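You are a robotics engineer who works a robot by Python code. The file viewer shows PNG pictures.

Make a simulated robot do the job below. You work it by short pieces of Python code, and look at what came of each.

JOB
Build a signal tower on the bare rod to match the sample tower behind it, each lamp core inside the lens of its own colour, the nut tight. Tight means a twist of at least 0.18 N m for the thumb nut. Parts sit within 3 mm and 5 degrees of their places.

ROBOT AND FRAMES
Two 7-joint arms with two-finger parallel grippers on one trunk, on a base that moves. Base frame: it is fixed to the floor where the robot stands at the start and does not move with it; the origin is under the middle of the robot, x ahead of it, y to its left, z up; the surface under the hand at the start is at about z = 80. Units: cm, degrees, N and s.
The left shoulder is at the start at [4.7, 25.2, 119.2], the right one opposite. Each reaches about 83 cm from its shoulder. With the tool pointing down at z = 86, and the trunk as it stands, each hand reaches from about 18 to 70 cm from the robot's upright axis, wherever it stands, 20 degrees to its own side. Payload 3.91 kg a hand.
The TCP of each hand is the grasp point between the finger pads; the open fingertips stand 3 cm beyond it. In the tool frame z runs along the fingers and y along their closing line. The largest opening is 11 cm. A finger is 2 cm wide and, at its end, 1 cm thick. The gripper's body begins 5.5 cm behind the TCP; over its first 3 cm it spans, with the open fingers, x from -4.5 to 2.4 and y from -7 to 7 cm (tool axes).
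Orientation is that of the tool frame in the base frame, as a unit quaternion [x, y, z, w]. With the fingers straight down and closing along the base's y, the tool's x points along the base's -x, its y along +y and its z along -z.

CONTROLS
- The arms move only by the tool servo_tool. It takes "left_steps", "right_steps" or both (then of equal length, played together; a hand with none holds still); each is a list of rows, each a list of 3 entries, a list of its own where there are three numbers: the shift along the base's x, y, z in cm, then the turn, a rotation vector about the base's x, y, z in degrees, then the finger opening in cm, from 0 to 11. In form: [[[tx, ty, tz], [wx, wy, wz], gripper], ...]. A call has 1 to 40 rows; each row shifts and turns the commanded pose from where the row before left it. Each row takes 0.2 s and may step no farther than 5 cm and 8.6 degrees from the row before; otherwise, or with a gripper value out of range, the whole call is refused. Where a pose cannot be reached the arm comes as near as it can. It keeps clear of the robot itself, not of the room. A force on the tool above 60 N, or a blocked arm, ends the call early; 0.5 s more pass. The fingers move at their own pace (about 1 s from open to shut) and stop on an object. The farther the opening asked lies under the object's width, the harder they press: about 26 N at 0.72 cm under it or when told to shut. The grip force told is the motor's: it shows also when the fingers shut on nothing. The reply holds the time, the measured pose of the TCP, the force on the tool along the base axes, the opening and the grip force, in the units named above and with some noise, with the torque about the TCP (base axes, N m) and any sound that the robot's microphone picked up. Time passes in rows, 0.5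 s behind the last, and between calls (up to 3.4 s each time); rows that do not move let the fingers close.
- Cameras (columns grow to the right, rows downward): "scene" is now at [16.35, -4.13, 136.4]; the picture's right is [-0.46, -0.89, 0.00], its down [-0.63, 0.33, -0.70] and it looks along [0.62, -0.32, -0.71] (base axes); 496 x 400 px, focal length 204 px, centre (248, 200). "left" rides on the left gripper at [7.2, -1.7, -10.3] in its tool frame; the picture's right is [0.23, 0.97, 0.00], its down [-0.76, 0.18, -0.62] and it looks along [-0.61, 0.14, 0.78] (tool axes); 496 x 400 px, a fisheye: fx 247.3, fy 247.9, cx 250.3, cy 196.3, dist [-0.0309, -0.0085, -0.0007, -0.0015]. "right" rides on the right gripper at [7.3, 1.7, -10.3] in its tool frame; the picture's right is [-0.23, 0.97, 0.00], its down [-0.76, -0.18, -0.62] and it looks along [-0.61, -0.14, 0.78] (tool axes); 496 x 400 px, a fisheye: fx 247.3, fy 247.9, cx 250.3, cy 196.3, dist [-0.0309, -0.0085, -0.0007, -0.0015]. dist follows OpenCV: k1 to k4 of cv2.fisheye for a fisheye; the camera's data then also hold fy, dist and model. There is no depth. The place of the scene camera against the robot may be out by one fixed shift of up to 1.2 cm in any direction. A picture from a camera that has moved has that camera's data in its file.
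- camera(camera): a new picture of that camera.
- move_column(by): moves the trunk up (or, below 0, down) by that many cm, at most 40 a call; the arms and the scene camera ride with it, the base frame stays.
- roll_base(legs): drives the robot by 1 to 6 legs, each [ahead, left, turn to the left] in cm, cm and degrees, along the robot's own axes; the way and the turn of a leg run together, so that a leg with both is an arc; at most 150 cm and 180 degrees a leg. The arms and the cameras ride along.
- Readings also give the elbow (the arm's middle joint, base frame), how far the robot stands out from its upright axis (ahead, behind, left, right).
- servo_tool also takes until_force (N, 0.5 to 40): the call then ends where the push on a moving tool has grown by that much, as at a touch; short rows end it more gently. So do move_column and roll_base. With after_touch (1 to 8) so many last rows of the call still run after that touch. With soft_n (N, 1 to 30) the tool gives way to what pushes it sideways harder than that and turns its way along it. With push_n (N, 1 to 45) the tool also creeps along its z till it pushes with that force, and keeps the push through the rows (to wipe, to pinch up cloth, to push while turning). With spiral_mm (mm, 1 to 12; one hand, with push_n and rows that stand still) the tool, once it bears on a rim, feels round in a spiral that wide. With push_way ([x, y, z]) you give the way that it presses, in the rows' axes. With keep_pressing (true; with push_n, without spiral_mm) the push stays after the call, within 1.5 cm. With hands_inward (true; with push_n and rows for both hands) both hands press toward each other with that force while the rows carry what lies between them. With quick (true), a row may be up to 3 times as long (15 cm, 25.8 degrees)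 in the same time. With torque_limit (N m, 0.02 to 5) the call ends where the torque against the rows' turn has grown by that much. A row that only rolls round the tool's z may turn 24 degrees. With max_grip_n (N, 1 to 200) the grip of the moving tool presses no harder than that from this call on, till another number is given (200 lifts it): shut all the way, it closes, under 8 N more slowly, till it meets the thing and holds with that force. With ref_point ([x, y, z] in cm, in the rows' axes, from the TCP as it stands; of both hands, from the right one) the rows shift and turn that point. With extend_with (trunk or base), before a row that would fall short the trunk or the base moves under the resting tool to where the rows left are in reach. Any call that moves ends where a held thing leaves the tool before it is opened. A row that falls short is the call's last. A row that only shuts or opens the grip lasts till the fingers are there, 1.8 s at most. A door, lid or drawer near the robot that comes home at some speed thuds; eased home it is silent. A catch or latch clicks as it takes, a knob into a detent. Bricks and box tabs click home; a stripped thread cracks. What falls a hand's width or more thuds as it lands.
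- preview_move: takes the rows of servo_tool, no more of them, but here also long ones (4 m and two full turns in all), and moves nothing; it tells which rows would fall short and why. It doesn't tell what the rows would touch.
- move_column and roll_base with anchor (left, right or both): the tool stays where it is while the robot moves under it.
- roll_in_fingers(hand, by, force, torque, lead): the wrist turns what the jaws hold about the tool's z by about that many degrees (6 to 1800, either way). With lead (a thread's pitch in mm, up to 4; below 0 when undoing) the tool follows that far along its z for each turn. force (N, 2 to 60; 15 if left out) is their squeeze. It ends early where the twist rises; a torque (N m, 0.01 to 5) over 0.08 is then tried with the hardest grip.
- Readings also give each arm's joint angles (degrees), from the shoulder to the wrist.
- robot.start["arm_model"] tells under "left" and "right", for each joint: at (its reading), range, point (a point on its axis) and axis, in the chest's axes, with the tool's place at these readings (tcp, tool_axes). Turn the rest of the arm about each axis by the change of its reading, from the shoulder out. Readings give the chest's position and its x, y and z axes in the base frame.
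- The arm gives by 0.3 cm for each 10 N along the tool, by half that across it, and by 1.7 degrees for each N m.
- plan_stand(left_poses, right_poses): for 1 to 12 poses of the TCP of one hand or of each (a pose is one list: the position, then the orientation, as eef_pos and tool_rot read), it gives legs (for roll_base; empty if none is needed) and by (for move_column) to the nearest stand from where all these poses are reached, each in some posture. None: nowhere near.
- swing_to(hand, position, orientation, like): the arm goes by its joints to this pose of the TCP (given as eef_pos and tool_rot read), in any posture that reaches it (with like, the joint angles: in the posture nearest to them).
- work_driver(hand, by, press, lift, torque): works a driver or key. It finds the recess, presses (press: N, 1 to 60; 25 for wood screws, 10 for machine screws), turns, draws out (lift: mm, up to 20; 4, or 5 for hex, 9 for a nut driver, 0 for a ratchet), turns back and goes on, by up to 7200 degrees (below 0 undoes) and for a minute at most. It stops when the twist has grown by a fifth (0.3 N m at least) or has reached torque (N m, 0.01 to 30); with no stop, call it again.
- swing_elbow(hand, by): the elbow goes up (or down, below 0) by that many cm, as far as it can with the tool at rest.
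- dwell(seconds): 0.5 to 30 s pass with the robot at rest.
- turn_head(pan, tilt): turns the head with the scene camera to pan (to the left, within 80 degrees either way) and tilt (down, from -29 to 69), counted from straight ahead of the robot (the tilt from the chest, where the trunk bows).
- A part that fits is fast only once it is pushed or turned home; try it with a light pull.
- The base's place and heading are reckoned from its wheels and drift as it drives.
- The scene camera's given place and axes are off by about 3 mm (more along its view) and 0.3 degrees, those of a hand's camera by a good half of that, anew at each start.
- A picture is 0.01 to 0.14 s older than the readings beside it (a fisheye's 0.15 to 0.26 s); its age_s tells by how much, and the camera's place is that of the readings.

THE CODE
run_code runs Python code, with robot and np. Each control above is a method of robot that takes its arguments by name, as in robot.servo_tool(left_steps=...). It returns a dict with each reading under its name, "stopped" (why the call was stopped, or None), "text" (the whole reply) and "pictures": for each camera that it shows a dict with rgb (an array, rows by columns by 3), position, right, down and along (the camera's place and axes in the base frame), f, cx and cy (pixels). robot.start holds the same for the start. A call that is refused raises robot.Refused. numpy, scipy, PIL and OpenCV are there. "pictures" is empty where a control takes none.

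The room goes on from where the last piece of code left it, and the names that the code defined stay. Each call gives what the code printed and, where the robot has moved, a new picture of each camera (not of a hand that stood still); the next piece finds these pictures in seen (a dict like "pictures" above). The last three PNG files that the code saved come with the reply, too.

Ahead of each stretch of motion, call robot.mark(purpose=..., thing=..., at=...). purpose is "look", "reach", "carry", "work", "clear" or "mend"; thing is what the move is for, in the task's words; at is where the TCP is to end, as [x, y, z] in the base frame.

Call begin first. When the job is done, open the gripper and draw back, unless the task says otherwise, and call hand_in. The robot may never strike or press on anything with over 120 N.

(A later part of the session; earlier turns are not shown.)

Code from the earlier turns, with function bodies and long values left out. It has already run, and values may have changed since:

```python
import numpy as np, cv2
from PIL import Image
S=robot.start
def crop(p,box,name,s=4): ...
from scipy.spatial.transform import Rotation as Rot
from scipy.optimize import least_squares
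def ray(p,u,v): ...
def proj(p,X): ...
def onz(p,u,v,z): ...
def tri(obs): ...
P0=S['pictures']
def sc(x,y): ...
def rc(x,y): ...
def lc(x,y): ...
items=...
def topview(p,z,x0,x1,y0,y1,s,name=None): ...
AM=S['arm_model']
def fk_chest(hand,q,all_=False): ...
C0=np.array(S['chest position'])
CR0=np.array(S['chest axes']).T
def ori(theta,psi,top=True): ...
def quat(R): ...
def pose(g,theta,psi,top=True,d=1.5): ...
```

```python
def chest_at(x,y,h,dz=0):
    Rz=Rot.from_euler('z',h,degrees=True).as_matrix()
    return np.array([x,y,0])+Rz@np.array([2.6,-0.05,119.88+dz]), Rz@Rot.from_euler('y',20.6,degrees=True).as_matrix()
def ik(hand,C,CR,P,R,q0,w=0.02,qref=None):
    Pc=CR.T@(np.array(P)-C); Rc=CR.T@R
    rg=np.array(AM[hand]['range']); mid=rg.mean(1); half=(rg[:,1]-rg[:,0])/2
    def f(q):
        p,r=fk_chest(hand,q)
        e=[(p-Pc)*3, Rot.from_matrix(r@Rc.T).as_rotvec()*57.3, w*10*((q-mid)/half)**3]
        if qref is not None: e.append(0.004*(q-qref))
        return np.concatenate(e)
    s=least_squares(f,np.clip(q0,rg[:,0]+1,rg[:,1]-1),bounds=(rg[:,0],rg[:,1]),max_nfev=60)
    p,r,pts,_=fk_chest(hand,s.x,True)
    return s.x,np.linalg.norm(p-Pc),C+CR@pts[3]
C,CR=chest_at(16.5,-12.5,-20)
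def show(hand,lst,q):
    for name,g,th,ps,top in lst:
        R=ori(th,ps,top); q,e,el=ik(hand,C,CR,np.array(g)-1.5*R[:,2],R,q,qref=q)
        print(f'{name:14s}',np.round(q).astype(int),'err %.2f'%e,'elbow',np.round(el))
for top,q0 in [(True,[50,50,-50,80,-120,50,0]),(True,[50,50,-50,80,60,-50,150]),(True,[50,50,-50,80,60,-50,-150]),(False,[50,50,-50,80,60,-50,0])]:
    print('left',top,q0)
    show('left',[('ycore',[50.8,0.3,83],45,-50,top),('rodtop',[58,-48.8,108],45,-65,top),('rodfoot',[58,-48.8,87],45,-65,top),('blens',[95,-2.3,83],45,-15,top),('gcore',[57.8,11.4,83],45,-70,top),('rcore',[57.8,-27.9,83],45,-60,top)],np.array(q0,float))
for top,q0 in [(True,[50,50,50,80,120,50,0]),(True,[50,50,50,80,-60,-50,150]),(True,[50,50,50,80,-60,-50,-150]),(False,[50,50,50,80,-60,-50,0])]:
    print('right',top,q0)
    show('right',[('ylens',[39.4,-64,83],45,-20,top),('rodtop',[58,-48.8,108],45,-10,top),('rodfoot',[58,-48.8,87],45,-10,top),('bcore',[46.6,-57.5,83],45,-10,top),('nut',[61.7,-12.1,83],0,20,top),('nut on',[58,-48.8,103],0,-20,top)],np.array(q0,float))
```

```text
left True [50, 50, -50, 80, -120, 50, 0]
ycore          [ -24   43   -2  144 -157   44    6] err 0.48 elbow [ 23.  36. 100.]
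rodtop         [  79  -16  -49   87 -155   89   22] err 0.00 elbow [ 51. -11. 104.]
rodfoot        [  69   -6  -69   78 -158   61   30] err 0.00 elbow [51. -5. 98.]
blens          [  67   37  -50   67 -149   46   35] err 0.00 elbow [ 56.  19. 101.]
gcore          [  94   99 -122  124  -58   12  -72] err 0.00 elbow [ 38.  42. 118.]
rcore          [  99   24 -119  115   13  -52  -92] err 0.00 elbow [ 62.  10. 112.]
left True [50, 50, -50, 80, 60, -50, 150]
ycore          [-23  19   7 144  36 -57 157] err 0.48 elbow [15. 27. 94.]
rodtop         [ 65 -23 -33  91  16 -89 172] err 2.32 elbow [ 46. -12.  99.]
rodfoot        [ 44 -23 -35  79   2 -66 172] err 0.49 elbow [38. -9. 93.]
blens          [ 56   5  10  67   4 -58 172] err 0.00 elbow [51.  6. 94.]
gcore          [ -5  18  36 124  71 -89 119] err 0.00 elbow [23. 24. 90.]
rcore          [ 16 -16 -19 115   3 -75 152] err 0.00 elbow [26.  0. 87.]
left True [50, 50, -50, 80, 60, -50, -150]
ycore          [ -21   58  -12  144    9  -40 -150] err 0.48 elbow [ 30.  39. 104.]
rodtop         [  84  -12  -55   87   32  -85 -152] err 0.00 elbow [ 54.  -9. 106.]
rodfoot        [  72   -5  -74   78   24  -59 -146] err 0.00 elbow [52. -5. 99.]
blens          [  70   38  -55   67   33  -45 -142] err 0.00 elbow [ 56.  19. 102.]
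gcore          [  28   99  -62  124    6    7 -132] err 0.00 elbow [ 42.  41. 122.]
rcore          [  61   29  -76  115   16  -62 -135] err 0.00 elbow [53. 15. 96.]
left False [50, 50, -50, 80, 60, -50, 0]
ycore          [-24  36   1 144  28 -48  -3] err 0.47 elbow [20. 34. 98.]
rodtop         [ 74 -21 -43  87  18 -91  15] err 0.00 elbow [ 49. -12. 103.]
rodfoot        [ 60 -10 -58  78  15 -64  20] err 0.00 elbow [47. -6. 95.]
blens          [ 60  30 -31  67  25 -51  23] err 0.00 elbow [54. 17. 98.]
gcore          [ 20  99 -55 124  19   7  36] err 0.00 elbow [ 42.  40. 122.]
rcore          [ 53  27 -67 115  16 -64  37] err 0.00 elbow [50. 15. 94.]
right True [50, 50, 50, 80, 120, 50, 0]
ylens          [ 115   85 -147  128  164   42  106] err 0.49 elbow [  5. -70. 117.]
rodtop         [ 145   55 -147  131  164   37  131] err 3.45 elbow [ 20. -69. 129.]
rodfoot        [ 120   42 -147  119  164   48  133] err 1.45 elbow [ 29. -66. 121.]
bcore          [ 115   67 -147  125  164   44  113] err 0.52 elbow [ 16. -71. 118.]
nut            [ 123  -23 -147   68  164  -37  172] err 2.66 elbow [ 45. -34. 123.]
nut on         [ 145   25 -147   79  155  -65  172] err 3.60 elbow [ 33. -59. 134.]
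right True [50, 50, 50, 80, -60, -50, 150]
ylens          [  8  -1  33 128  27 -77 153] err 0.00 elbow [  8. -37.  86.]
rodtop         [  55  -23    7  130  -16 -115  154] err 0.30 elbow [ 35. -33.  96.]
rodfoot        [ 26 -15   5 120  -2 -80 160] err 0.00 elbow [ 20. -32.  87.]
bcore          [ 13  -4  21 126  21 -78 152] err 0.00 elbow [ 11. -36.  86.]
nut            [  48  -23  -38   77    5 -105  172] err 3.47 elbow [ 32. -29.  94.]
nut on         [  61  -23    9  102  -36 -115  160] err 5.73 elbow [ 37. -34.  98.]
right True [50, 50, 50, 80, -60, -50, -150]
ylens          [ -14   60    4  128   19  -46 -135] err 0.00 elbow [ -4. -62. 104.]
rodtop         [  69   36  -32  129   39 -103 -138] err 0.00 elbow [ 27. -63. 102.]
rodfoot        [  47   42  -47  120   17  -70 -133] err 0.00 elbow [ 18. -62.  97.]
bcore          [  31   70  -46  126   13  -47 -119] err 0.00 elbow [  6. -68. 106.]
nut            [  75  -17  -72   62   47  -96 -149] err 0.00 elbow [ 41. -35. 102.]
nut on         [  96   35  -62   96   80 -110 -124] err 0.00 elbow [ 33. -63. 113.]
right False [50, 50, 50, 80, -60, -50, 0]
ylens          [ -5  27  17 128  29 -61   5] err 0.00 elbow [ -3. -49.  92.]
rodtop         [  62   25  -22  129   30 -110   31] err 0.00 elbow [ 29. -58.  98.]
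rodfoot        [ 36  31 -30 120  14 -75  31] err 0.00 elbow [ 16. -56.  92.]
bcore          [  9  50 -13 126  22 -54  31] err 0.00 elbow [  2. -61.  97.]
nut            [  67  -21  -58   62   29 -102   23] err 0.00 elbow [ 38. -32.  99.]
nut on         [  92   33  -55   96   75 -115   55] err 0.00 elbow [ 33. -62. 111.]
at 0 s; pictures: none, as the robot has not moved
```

```python
import warnings; warnings.filterwarnings('ignore')
RG=np.array(AM['left']['range'])
def aik(hand,C,CR,P,R,branch=1,n=72):
    s=1 if hand=='left' else -1
    Pc=CR.T@(np.array(P)-C); Rc=CR.T@R
    W=Pc-19*Rc[:,2]-np.array([2,25.2*s,0]); D=np.linalg.norm(W)
    a=np.array([3,0,-33.29]); b=np.array([-3,0,-30.71]); la,lb=np.linalg.norm(a),np.linalg.norm(b)
    c=(D*D-la*la-lb*lb)/(2*la*lb)
    if abs(c)>=1: return None
    q4=np.arccos(c)+np.arctan2(3,33.29)+np.arctan2(3,30.71)
    R4=Rot.from_rotvec([0,-q4,0]); w=a+R4.apply(b)
    ax=np.cross(w,W); R0=Rot.from_rotvec(ax/np.linalg.norm(ax)*np.arccos(np.clip(w@W/D/D,-1,1)))
    R3=Rot.from_rotvec(np.outer(np.linspace(-np.pi,np.pi,n,endpoint=False),W/D))*R0
    e=R3.as_euler('YXZ',degrees=True)
    Rw=(R3*R4).inv()*Rot.from_matrix(Rc@np.diag([-1,1,-1]))
    z=Rw.as_euler('ZYZ',degrees=True)
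    if branch>0: z=np.stack([z[:,0]+180,-z[:,1],z[:,2]+180],1)
    wrap=lambda x:(x+180)%360-180
    q=np.stack([-e[:,0],s*e[:,1],s*e[:,2],np.full(n,np.degrees(q4)),wrap(s*z[:,0]),-z[:,1],wrap(s*z[:,2])],1)
    el=C+(np.array([2,25.2*s,0])+R3.apply(a))@CR.T
    m=np.minimum(q-RG[:,0],RG[:,1]-q); m[:,3]=np.minimum(m[:,3],q[:,3]-25)
    return q,m.min(1),el
def best(hand,C,CR,g,th,psis,top=True,branch=1,d=1.5):
    out=(-99,None,None,None)
    for ps in psis:
        R=ori(th,ps,top); worst=None
        for gg in g:
            r=aik(hand,C,CR,np.array(gg)-d*R[:,2],R,branch,36)
            if r is None: worst=(-99,ps,None,None);break
            i=np.argmax(r[1]-100*(r[2][:,2]<92))
            if worst is None or r[1][i]<worst[0]: worst=(r[1][i],ps,r[0][i],r[2][i])
        if worst[0]>out[0]: out=worst
    return out
tasks=[('left','ycore',[[50.8,0.3,83],[50.8,0.3,92]],45,[-70,-45,-20]),('left','rod',[[58,-48.8,108],[58,-48.8,87]],45,[-80,-65,-50]),
('left','blens',[[95,-2.3,83]],45,[-20,-10]),('left','gcore',[[57.8,11.4,83]],45,[-100,-70,-20,10]),
('right','ylens',[[39.4,-64,83]],45,[-20,0]),('right','rod',[[58,-48.8,108],[58,-48.8,87]],45,[-20,0,20,40]),('right','bcore',[[46.6,-57.5,83]],45,[20,30]),
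('right','nut',[[61.7,-12.1,83]],0,[0,30,60]),('right','nuton',[[58,-48.8,105]],0,[0,30,60])]
U=np.array([0.937,-0.349]);V=np.array([0.349,0.937])
res=[]
for u0 in (10,13,16,19):
  for v0 in (-12,-6,0):
    for h in (-35,-20):
      for dz in (-6,0,6):
        xy=u0*U+v0*V; C,CR=chest_at(xy[0],xy[1],h,dz)
        ms=[best(t[0],C,CR,t[2],t[3],t[4])[0] for t in tasks]
        res.append((min(ms),u0,v0,h,dz,np.round(ms).astype(int)))
res.sort(key=lambda r:-r[0])
print([t[1] for t in tasks])
for r in res[:12]: print(r)
_,u0,v0,h,dz,_=res[0]; xy=u0*U+v0*V; C,CR=chest_at(xy[0],xy[1],h,dz)
for t in tasks:
    b=best(t[0],C,CR,t[2],t[3],t[4]); print(t[:2],b)
b=best('right',C,CR,[[58,-48.8,108]],45,[0]); P,R=fk_chest('right',b[2]); print(C+CR@P,CR@R-ori(45,0))
```

```text
['ycore', 'rod', 'blens', 'gcore', 'ylens', 'rod', 'bcore', 'nut', 'nuton']
(np.float64(0.9819841311839355), 16, 0, -20, 6, array([ 1,  2, 17, 39, 43, 43, 54, 15, 32]))
(np.float64(0.395618165023933), 19, -6, -20, 6, array([ 0, 20, 27, 42, 32, 33, 42,  4, 37]))
(np.float64(0.18567600771084258), 16, -6, -20, 6, array([ 4, 17, 13, 46, 36, 40, 47,  0, 36]))
(np.float64(-0.5428085686537472), 13, -6, -20, 0, array([ 1, 16, 10, 43, 32, 48, 45, -1, 30]))
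(np.float64(-1.1768364614049815), 10, 0, -20, -6, array([-1, -1,  6, 34, 38, 49, 52, 13, 25]))
(np.float64(-1.7940478650586726), 13, 0, -20, 0, array([-2,  2, 15, 35, 40, 51, 52, 14, 32]))
(np.float64(-2.810800744270921), 19, 0, -20, 6, array([-3,  7, 22, 34, 39, 36, 49, 17, 33]))
(np.float64(-3.128743453476858), 16, -6, -20, 0, array([-3, 20, 27, 38, 27, 40, 39,  4, 31]))
(np.float64(-3.139802775853127), 13, -6, -20, -6, array([-3, 19, 22, 37, 25, 50, 39,  2, 30]))
(np.float64(-4.41094700034424), 10, -6, -20, -6, array([ 2, 15, -2, 42, 30, 52, 45, -4, 27]))
(np.float64(-6.136454245043538), 19, -12, -20, -6, array([-6, 33, 40, 37, 10, 34, 22, -6, 30]))
(np.float64(-6.555418247462683), 16, 0, -20, 0, array([-7,  7, 31, 30, 35, 43, 46, 17, 30]))
('left', 'ycore') (np.float64(0.9819841311839355), -70, array([   1.71,  -14.7 ,   16.12,  143.02, -145.23,  101.4 ,  -58.3 ]), array([17.89, 12.  , 93.58]))
('left', 'rod') (np.float64(2.414417118447105), -80, array([  80.59,  -20.59,  -86.19,   36.12, -117.63,   31.06,   -1.3 ]), array([ 47.43,  -6.06, 110.29]))
('left', 'blens') (np.float64(17.15773960230215), -20, array([  74.14,   22.79,  -60.68,   42.16, -142.83,   31.66,   28.74]), array([ 56.16,  17.35, 107.52]))
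('left', 'gcore') (np.float64(38.77582877544873), -100, array([  6.35,  42.03,   2.07, 105.22, -95.17,  75.88, -77.64]), array([ 32.48,  38.62, 100.54]))
('right', 'ylens') (np.float64(43.33302145568672), 0, array([   7.26,   76.2 ,  -25.15,  100.67, -112.98,   11.17,   -1.49]), array([  0.1 , -61.11, 115.62]))
('right', 'rod') (np.float64(43.33450127902502), 40, array([106.44,  64.69, -89.18, 100.67, -69.3 ,  47.39, -33.5 ]), array([ 16.58, -63.7 , 123.99]))
('right', 'bcore') (np.float64(54.403447737197496), 30, array([ 65.72,  71.26, -82.93,  89.6 , -49.18,  23.02, -74.65]), array([  9.35, -62.93, 115.9 ]))
('right', 'nut') (np.float64(14.577234609760518), 0, array([  83.33,   -8.42,  -90.38,   59.21, -115.32,   79.67,   50.05]), array([ 40.37, -33.34, 110.27]))
('right', 'nuton') (np.float64(32.18654898620454), 60, array([ 120.17,   41.18, -104.03,   86.59,  -82.31,   82.81,  -35.96]), array([ 28.92, -58.52, 128.94]))
[ 56.95 -48.78 109.07] [[-0.  0.  0.]
 [ 0. -0. -0.]
 [ 0.  0.  0.]]
at 0 s; pictures: none, as the robot has not moved
```

```python
from scipy.interpolate import PchipInterpolator
last={'r':S}
D=1.5   # grasp point beyond the TCP
def upd(r):
    if 'left_eef_pos' in r or 'right_eef_pos' in r:
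        d=dict(last['r']); d.update(r); last['r']=d
    return r
def tcp(h,r=None):
    r=r or last['r']; return np.array(r[h+'_eef_pos'],float),Rot.from_quat(r[h+'_tool_rot']).as_matrix()
def gp(h,r=None,d=None):
    P,R=tcp(h,r); return P+(D if d is None else d)*R[:,2]
ang={'left':[0.,180.],'right':[0.,180.]}; gapc={'left':11.,'right':11.}
def plan(h,wps,n=None,vmax=4.0,wmax=8.0,d=None):
    # wps: [x,y,z,theta,psi,gap] of the grasp point; smooth path through them
    d=D if d is None else d
    P,R=tcp(h); W=np.array([list(P+d*R[:,2])+ang[h]+[gapc[h]]]+[list(w) for w in wps],float)
    dl=np.maximum(np.linalg.norm(np.diff(W[:,:3],axis=0),axis=1)/vmax,np.linalg.norm(np.diff(W[:,3:5],axis=0),axis=1)/wmax)+1e-3
    s=np.r_[0,np.cumsum(dl)]; F=PchipInterpolator(s/s[-1],W,axis=0)
    for m in ([n] if n else range(2,80)):
        t=np.arange(1,m+1)/m; a=min(0.5,2.5/m)
        e=np.where(t<a,t*t/(2*a),np.where(t>1-a,1-a-(1-t)**2/(2*a),t-a/2))/(1-a)
        rows=[];p,r=P,R;ok=True
        for w in F(e):
            r2=ori(w[3],w[4]); p2=w[:3]-d*r2[:,2]; rv=np.degrees(Rot.from_matrix(r2@r.T).as_rotvec())
            if np.linalg.norm(p2-p)>min(4.95,vmax*1.15) or np.linalg.norm(rv)>8.55: ok=False
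            rows.append([[float(x) for x in p2-p],[float(x) for x in rv],float(np.clip(w[5],0,11))]); p,r=p2,r2
        if ok or n: return rows
def mk(left=None,right=None,**kw):
    pl={h:w for h,w in (('left',left),('right',right)) if w is not None}
    n=max(len(plan(h,w,**kw)) for h,w in pl.items())
    return {h+'_steps':plan(h,w,n,**kw) for h,w in pl.items()},pl
def brief(r,hs=('left','right')):
    print('stopped:',r['stopped'],'t',r.get('t'))
    for h in hs:
        if h+'_eef_pos' not in r: continue
        P,R=tcp(h,r); z=R[:,2]; y=R[:,1]
        print(h,'gp',gp(h,r),'tilt %.1f yaw %.1f roll %.1f'%(np.degrees(np.arccos(-z[2])),np.degrees(np.arctan2(y[0],-y[1])),np.degrees(np.arcsin(y[2]))),'F',r[h+'_contact_force'],'T',r[h+'_torque'],'gap',r[h+'_finger_gap'],r[h+'_grasp_force'],'q',np.round(r[h+'_joint angles']).astype(int),'el',r[h+'_elbow'])
    extra=[l for l in r['text'].split('\n') if not l.startswith(('left_','right_','t:','trunk travel','robot x','stands out','chest ','head pan'))]
    if extra: print(extra)
def go(left=None,right=None,opts={},**kw):
    st,pl=mk(left,right,**kw); n=len(next(iter(st.values())))
    for i in range(0,n,40):
        r=upd(robot.servo_tool(**{k:v[i:i+40] for k,v in st.items()},**opts))
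        if r['stopped']: break
    for h,w in pl.items(): ang[h]=[w[-1][3],(w[-1][4]+180)%360-180]; gapc[h]=w[-1][5]
    brief(r,list(pl)); return r
def pre(left=None,right=None,**kw):
    st,pl=mk(left,right,**kw); print(len(next(iter(st.values()))),'rows'); print(robot.preview_move(**st)['text'])
LW=[[49.4,1.7,92,45,315,4.5]]; RW=[[32,-48,100,45,20,7.5]]
pre(LW,RW)
for h,w in (('left',LW),('right',RW)):
    R=ori(w[0][3],w[0][4]); q,m,el=aik(h,C0,CR0,np.array(w[0][:3])-D*R[:,2],R,1,24)
    for i in np.where(m>0)[0]: print(h,np.round(q[i]),np.round(el[i]))
```

```text
22 rows
every row is in reach
left [  36.   -5.  -21.  116. -163.   90.  -16.] [16. 21. 88.]
left [  41.    6.  -30.  116. -156.   85.   -4.] [19. 27. 89.]
left [  49.   17.  -40.  116. -150.   79.    8.] [22. 33. 92.]
left [  58.   25.  -52.  116. -146.   72.   19.] [25. 37. 96.]
left [  70.   31.  -66.  116. -143.   64.   31.] [ 28.  40. 101.]
left [  84.   35.  -83.  116. -142.   56.   43.] [ 31.  42. 107.]
left [  99.   34. -100.  116. -143.   48.   56.] [ 33.  42. 113.]
left [ 113.   31. -116.  116. -147.   41.   72.] [ 35.  40. 119.]
left [ 124.   24. -130.  116. -154.   34.   90.] [ 36.  37. 125.]
right [ 153.   17.  117.  133.   97.   78. -164.] [ 29. -37. 139.]
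right [ 165.   23.  120.  133.   92.   64. -165.] [ 23. -41. 142.]
right [-49.  51.  71. 133. -89.  53. -18.] [-12. -53. 112.]
right [-30.  46.  64. 133. -93.  67. -18.] [-11. -51. 105.]
right [-14.  40.  60. 133. -98.  81. -20.] [ -8. -49.  99.]
right [  -0.   33.   59.  133. -103.   95.  -23.] [ -3. -45.  94.]
right [  13.   26.   59.  133. -109.  109.  -26.] [  2. -42.  90.]
right [ 128.    6.  108.  133.  107.  106. -158.] [ 36. -32. 128.]
right [ 140.   11.  113.  133.  102.   92. -162.] [ 33. -34. 134.]
at 0 s; pictures: scene
```

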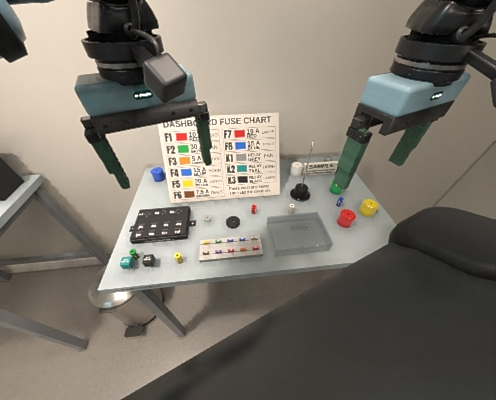

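```python
RW=[[38,-44,98,45,15,7.5]]
st,_=mk(LW,RW); t=robot.preview_move(**st)['text']; print(t)
if t.startswith('every row'):
    robot.mark(purpose='reach',thing='yellow lamp core',at=[49.7,1.4,83.8])
    r=go(LW,RW)
    print(r['text']); print(r['pictures'].keys())
```

```text
every row is in reach
stopped: None t 5.1
left gp [49.38  1.63 91.94] tilt 45.0 yaw -44.9 roll -0.0 F [1.3, -0.5, 0.7] T [-0.01, -0.01, -0.05] gap 4.5 0.1 q [ 109   32 -112  116 -145   43   67] el [34.36, 40.56, 117.19]
right gp [ 38.14 -43.79  97.98] tilt 44.9 yaw 15.0 roll 0.2 F [-1.1, 0.5, 0.1] T [0.02, 0.03, -0.04] gap 7.6 0.1 q [ 20 128 -44 135 -45 -13 -32] el [7.4, -52.59, 137.47]
["left joints allow a turn about the tool's z of: [280.0, -190.0]", "right joints allow a turn about the tool's z of: [330.0, -170.0]"]
t: 5.1
left_eef_pos: [48.63, 2.38, 93.0]
left_tool_rot: [0.854, -0.353, 0.354, 0.146]
left_contact_force: [1.3, -0.5, 0.7]
left_torque: [-0.01, -0.01, -0.05]
left_finger_gap: 4.5
left_grasp_force: 0.1
left_joint angles: [109.4, 32.1, -111.5, 116.5, -145.1, 43.0, 67.0]
left_elbow: [34.36, 40.56, 117.19]
right_eef_pos: [37.12, -44.06, 99.04]
right_tool_rot: [0.916, 0.121, 0.379, -0.048]
right_contact_force: [-1.1, 0.5, 0.1]
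right_torque: [0.02, 0.03, -0.04]
right_finger_gap: 7.6
right_grasp_force: 0.1
right_joint angles: [20.1, 127.8, -43.9, 134.7, -44.9, -13.2, -31.6]
right_elbow: [7.4, -52.59, 137.47]
left joints allow a turn about the tool's z of: [280.0, -190.0]
right joints allow a turn about the tool's z of: [330.0, -170.0]
trunk travel left (down, up): [-45.0, 6.4]
robot x, y, heading: [0.27, 0.04, -0.2]
stands out: [52.9, 28.0, 47.7, 60.1]
chest position: [2.99, 0.09, 119.83]
chest axes: [[0.9342, 0.0, -0.3568], [0.0, 1.0, -0.0001], [0.3568, 0.0001, 0.9342]]
head pan, tilt: [-27.5, 45.3]
dict_keys([])
at 5 s; pictures: scene, right, left
```

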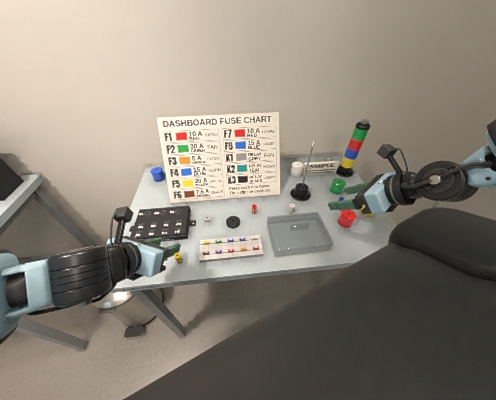

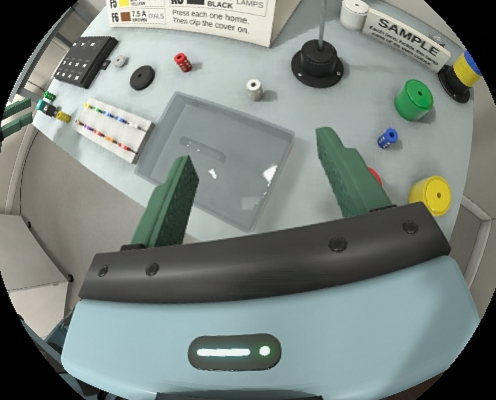

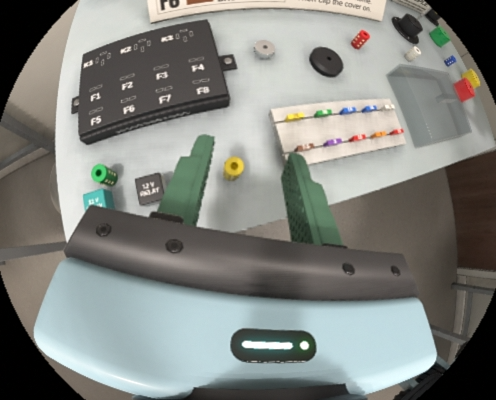

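```python
P1=dict(seen)
crop(P1['scene'],(280,105,390,215),'a.png',9)
crop(P1['right'],(280,0,496,230),'b.png',5)
crop(P1['left'],(70,30,370,220),'c.png',4.5)
```

```text
at 5 s; pictures: a.png, b.png, c.png
```

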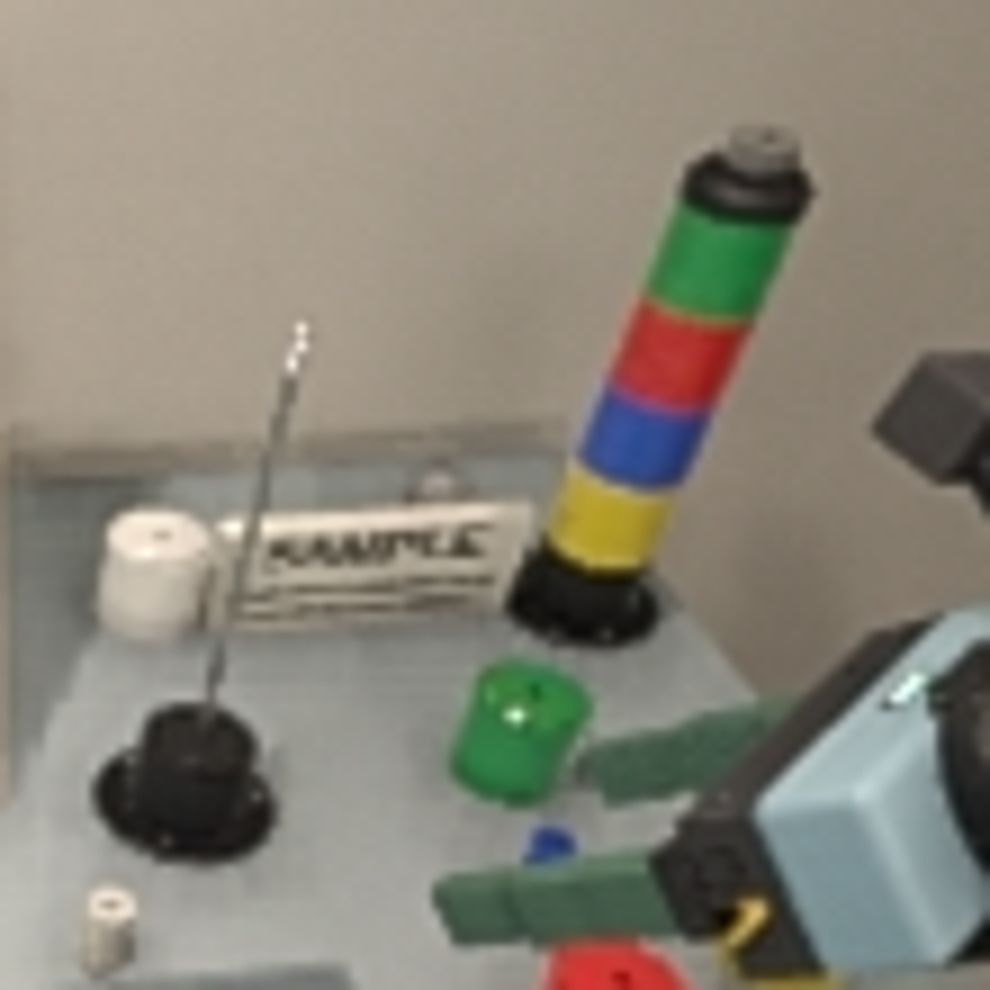

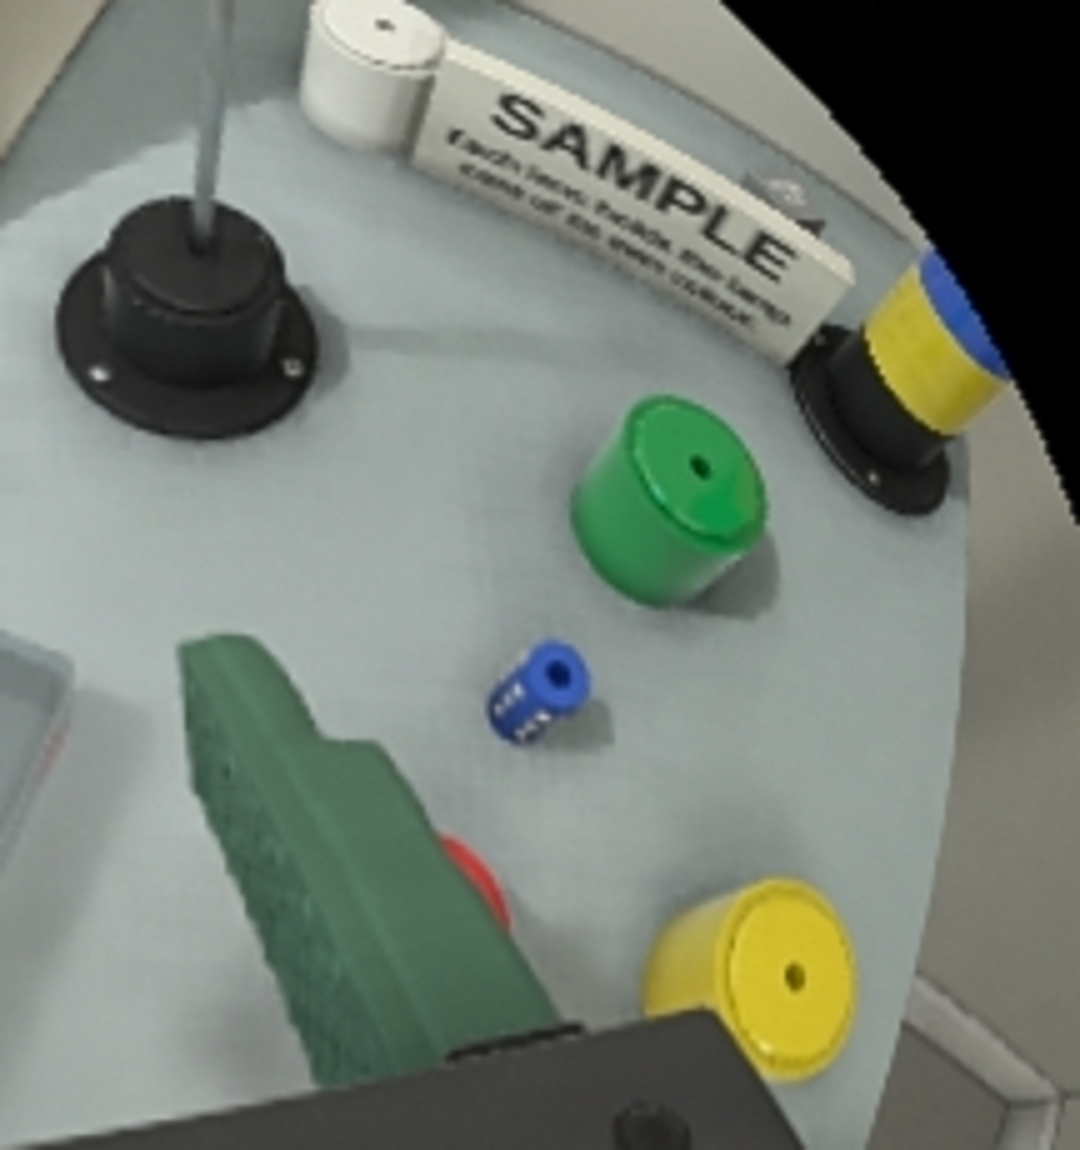

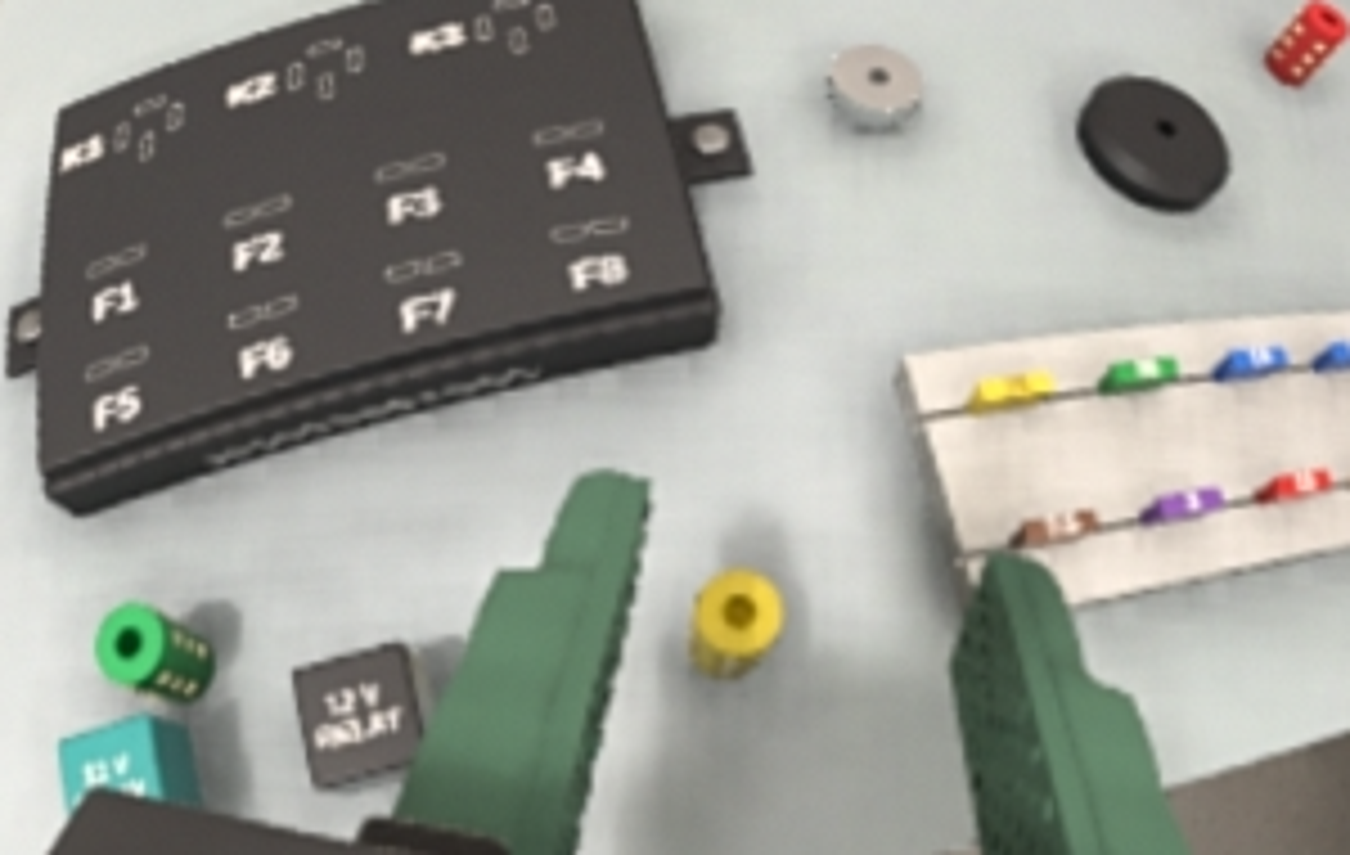

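```python
def r1(x,y): return (P1['right'],280+x/5,y/5)
def l1(x,y): return (P1['left'],70+x/4.5,30+y/4.5)
def s1(x,y): return (P1['scene'],280+x/9,105+y/9)
for PP in (P0,P1):
    for k in PP: PP[k]['cam']=k
obs={k:list(v) for k,v in items.items() if k not in('table FL',)}
obs['yellow lens top'].append(r1(794,977)); obs['green lens top'].append(r1(700,466)); obs['white lens top'].append(r1(385,24))
obs['blue core top'].append(r1(558,673)); obs['rod foot'].append(r1(201,247))
obs['yellow core top'].append(l1(739,610)); obs['green core top'].append(l1(129,644)); obs['nut'].append(l1(878,76)); obs['cap'].append(l1(1166,128)); obs['red core top'].append(l1(1328,16))
obs['rod top'].append(s1(302,328))
crop(P1['right'],(30,20,300,140),'a.png',5)
crop(P1['left'],(340,0,496,120),'b.png',8)
def corr(p,c):
    # c: [shift along the camera's own axes (3), turn about them in degrees (3)]
    M=np.stack([p['right'],p['down'],p['along']],1); q=dict(p)
    q['position']=p['position']+(M@c[:3]); M2=M@Rot.from_rotvec(np.radians(c[3:])).as_matrix()
    q['right'],q['down'],q['along']=M2.T; return q
CAL={k:np.zeros(6) for k in('left','right','scene')}
def bundle(obs,extra=None,verbose=True):
    names=list(obs); X0=np.array([tri(obs[k])[0] for k in names]); cams=['left','right','scene']
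    pics={id(o[0]):o[0] for k in names for o in obs[k]}; ids=list(pics)
    sig={'left':[.17]*3+[.18]*3,'right':[.17]*3+[.18]*3,'scene':[.7]*3+[.3]*3}
    def f(x):
        c={k:x[6*i:6*i+6] for i,k in enumerate(cams)}; n=18
        pp={}; e=[c[k]/sig[k] for k in cams]
        for i in ids:
            dn=x[n:n+6]; n+=6; pp[i]=corr(pics[i],c[pics[i]['cam']]+dn); e.append(dn/np.array([.04]*3+[.06]*3))
        X=x[n:].reshape(-1,3)
        for k,Xk in zip(names,X):
            for p,u,v in obs[k]: e.append((proj(pp[id(p)],Xk)-[u,v])/0.4)
        if extra: e.append(extra(c,dict(zip(names,X))))
        return np.concatenate(e)
    s=least_squares(f,np.r_[np.zeros(18+6*len(ids)),X0.ravel()],loss='soft_l1',f_scale=2)
    for i,k in enumerate(cams): CAL[k]=s.x[6*i:6*i+6]
    X=dict(zip(names,s.x[18+6*len(ids):].reshape(-1,3)))
    if verbose:
        print(CAL,'rms',np.sqrt(np.mean(s.fun**2)))
        for k in names: print(f'{k:16s}',X[k],len(obs[k]))
    return X
X=bundle(obs)
```

```text
{'left': array([ 0.15, -0.11, -0.13,  0.01,  0.04, -0.2 ]), 'right': array([-0.12,  0.03,  0.24, -0.14, -0.24, -0.07]), 'scene': array([-0.22,  1.01, -0.54,  0.07,  0.11, -0.39])} rms 0.8799071544523791
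red lens top     [ 39.84 -54.31  84.27] 3
yellow lens top  [ 39.62 -64.8   84.81] 3
green lens top   [ 53.99 -63.98  83.43] 3
white lens top   [ 70.4  -56.18  84.23] 3
white core top   [ 52.37 -40.47  83.19] 3
red core top     [ 58.29 -28.28  83.16] 4
yellow core top  [51.19  0.43 83.3 ] 4
green core top   [58.34 11.81 83.2 ] 4
blue core top    [ 46.85 -58.5   83.31] 3
cap              [ 57.27 -19.57  81.03] 4
nut              [ 62.47 -12.18  81.14] 4
rod foot         [ 57.92 -49.17  84.64] 4
rod top          [ 58.46 -49.32 102.73] 3
chart BR         [ 61.73 -41.87  80.09] 3
at 5 s; pictures: a.png, b.png
```

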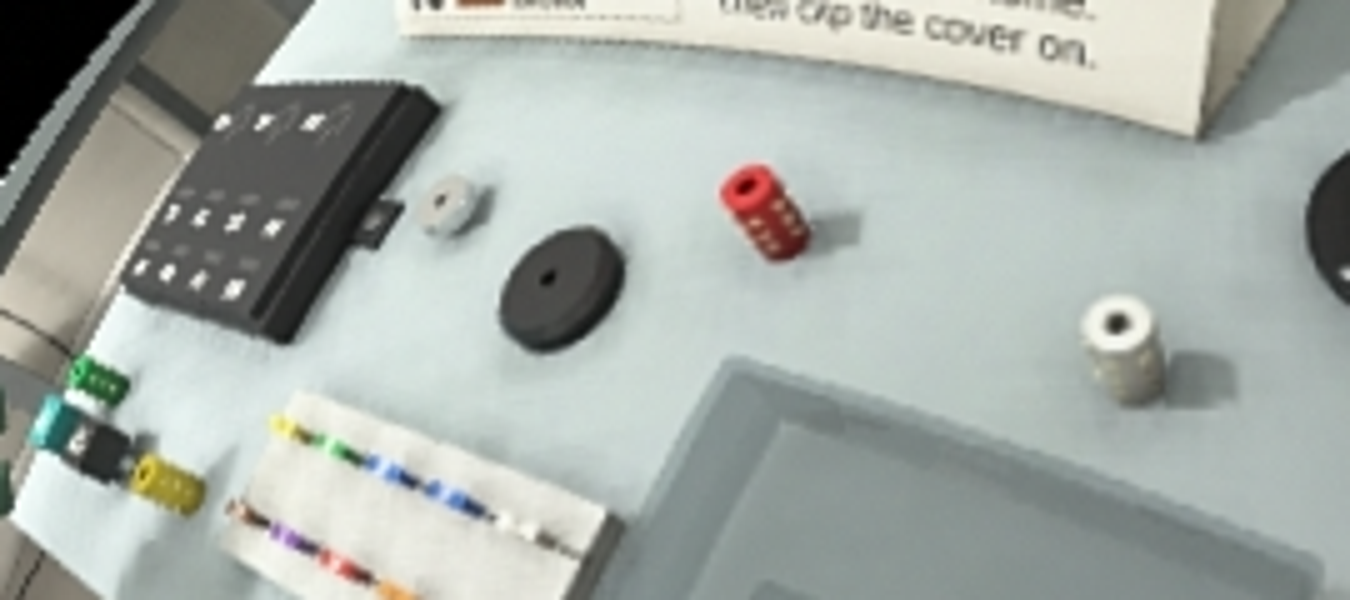

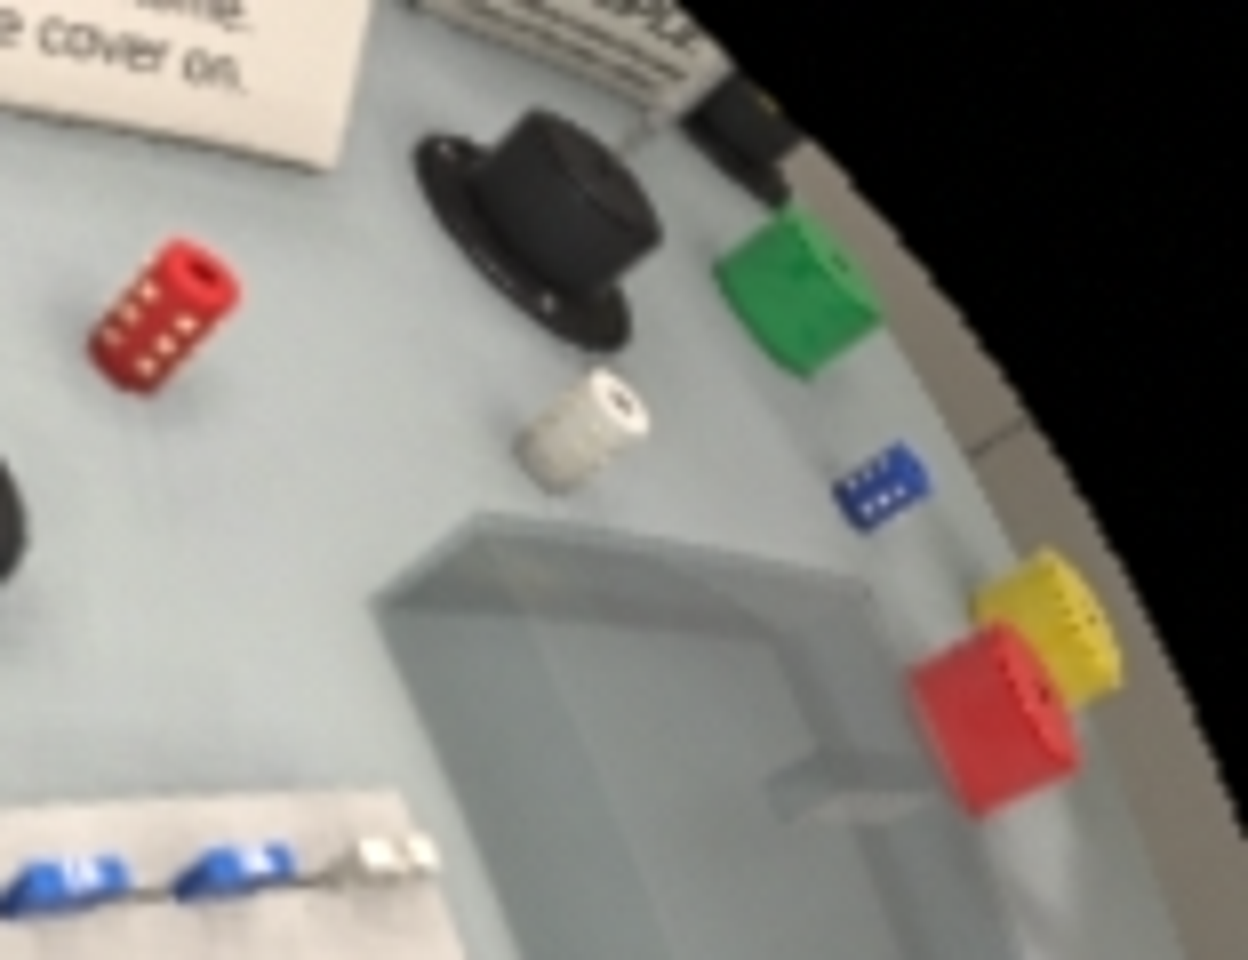

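```python
def r1b(x,y): return (P1['right'],30+x/5,20+y/5)
def l1b(x,y): return (P1['left'],340+x/8,y/8)
obs['white core top']+= [r1b(1117,323),l1b(622,402)]
obs['red core top'].append(r1b(747,187)); obs['cap'].append(r1b(548,277)); obs['nut'].append(r1b(441,201))
obs['yellow core top'].append(r1b(145,473)); obs['chart BR']+=[r1b(1197,137),l1b(330,168)]
obs['red lens top'].append(l1b(1043,692)); obs['yellow lens top'].append(l1b(1092,618)); obs['green lens top'].append(l1b(840,264))
obs['chart BL']=[r1b(401,36),lc(912,792),(P1['left'],151,23)]
obs['green lens top'][0]=s1(533,692)
X=bundle(obs)
def cc(p): return corr(p,CAL[p['cam']])
def circ(c,r,n=72,R=None):
    a=np.linspace(0,2*np.pi,n,endpoint=False); v=np.stack([r*np.cos(a),r*np.sin(a),0*a],1)
    return np.array(c)+(v if R is None else v@R.T)
def view(p,cen,half,s,circles=(),name=None,pts=(),gamma=1):
    q=cc(p); u,v=proj(q,cen); u0,v0=int(u-half),int(v-half)
    im=Image.fromarray(p['rgb']).crop((u0,v0,u0+2*half,v0+2*half)).resize((2*half*s,2*half*s),Image.BICUBIC); im=np.array(im)
    if gamma!=1: im=(255*(im/255.)**gamma).astype(np.uint8)
    for c in circles:
        for a in (proj(q,circ(c[0],c[1],36))-[u0,v0])*s: cv2.circle(im,(int(a[0]),int(a[1])),1,(255,0,255),-1)
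    for c in pts:
        a=(proj(q,c)-[u0,v0])*s; cv2.drawMarker(im,(int(a[0]),int(a[1])),(0,255,255),cv2.MARKER_CROSS,12,1)
    if name: Image.fromarray(im).save(name); print(name,'origin',u0,v0,'scale',s)
    return im
def cyl(c,r,z0,rh=None): return [(c,r),([c[0],c[1],z0],r)]+([(c,rh)] if rh else [])
ims=[view(P1['left'],X['yellow core top'],25,8,cyl(X['yellow core top'],0.8,80,0.3)),view(P1['left'],X['red core top'],25,8,cyl(X['red core top'],0.8,80,0.3)),view(P1['right'],X['white core top'],25,8,cyl(X['white core top'],0.8,80,0.3))]
ims2=[view(P1['right'],X['green lens top'],40,5,cyl(X['green lens top'],2.25,80,0.27)),view(P1['right'],X['rod foot'],40,5,cyl(X['rod foot'],2.25,80,0.2)),view(P1['left'],X['cap'],40,5,cyl(X['cap'],2.4,80,0.27))]
Image.fromarray(np.vstack([np.hstack(ims),np.hstack(ims2)])).save('a.png')
```

```text
{'left': array([ 0.15, -0.08, -0.16,  0.04,  0.04, -0.14]), 'right': array([-0.09, -0.01,  0.26, -0.17, -0.24, -0.12]), 'scene': array([ 0.02,  0.94, -0.49, -0.01, -0.06, -0.33])} rms 0.7094086744035677
red lens top     [ 39.83 -54.25  84.32] 4
yellow lens top  [ 39.73 -65.06  84.43] 4
green lens top   [ 53.49 -63.47  84.25] 4
white lens top   [ 70.35 -56.14  84.24] 3
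white core top   [ 52.3  -40.43  83.23] 5
red core top     [ 58.23 -28.26  83.18] 5
yellow core top  [51.22  0.41 83.17] 5
green core top   [58.4  11.85 83.11] 4
blue core top    [ 46.89 -58.52  83.25] 3
cap              [ 57.23 -19.56  81.1 ] 5
nut              [ 62.43 -12.19  81.18] 5
rod foot         [ 57.93 -49.16  84.62] 4
rod top          [ 58.47 -49.37 102.68] 3
chart BR         [ 61.5  -41.69  80.27] 5
chart BL         [76.2  -2.33 80.18] 3
at 5 s; pictures: a.png
```

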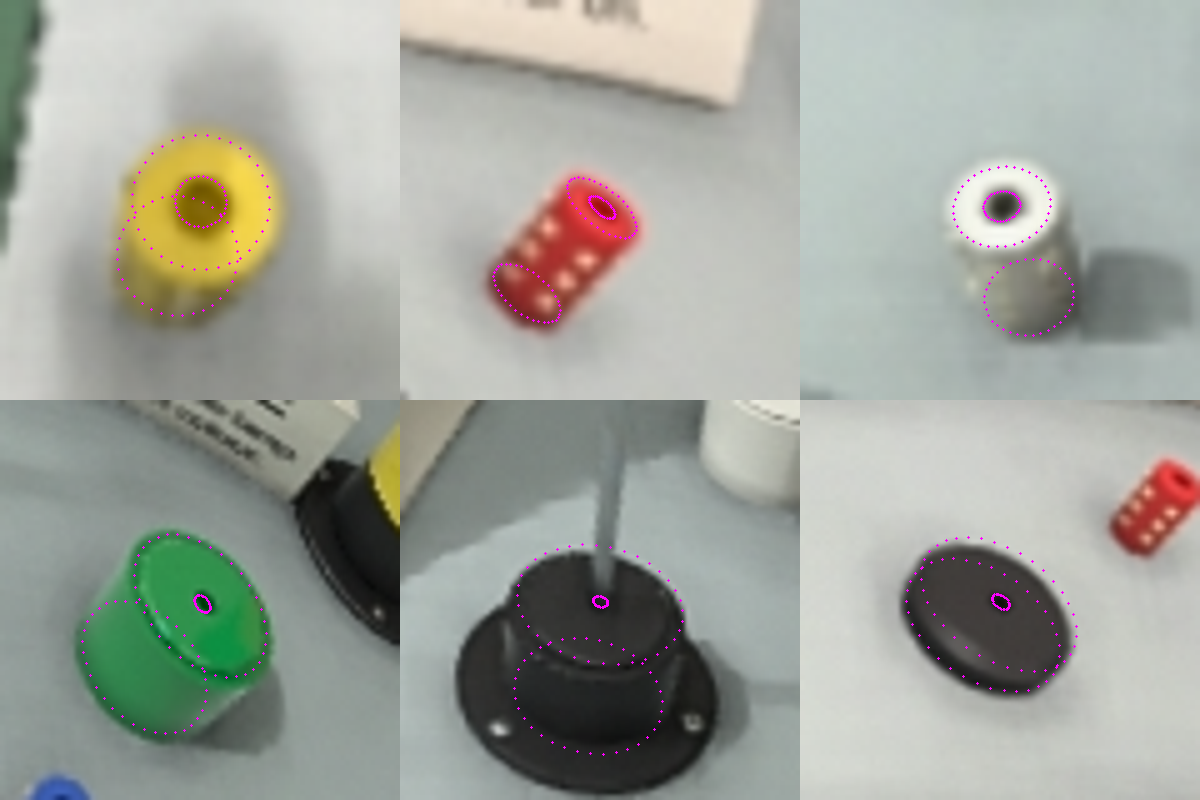

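```python
r=go(left=[[51.0,0.63,87,45,-45,4.2],[51.22,0.41,82.3,45,-45,4.0]],vmax=2.0)
p=robot.camera(camera='left')['pictures']['left']; p['cam']='left'; P2={'left':p}
view(p,X['yellow core top'],60,8,cyl(X['yellow core top'],0.9,80,0.32),'a.png');
```

```text
stopped: None t 6.9
left gp [51.14  0.59 82.33] tilt 44.6 yaw -45.2 roll 0.1 F [0.0, -0.2, 1.3] T [-0.01, 0.0, 0.0] gap 4.01 0.1 q [  97   27 -113  102 -156   36   68] el [34.65, 37.61, 110.68]
["left joints allow a turn about the tool's z of: [260.0, -200.0]"]
a.png origin 191 103 scale 8
at 7 s; pictures: scene, left, a.png
```

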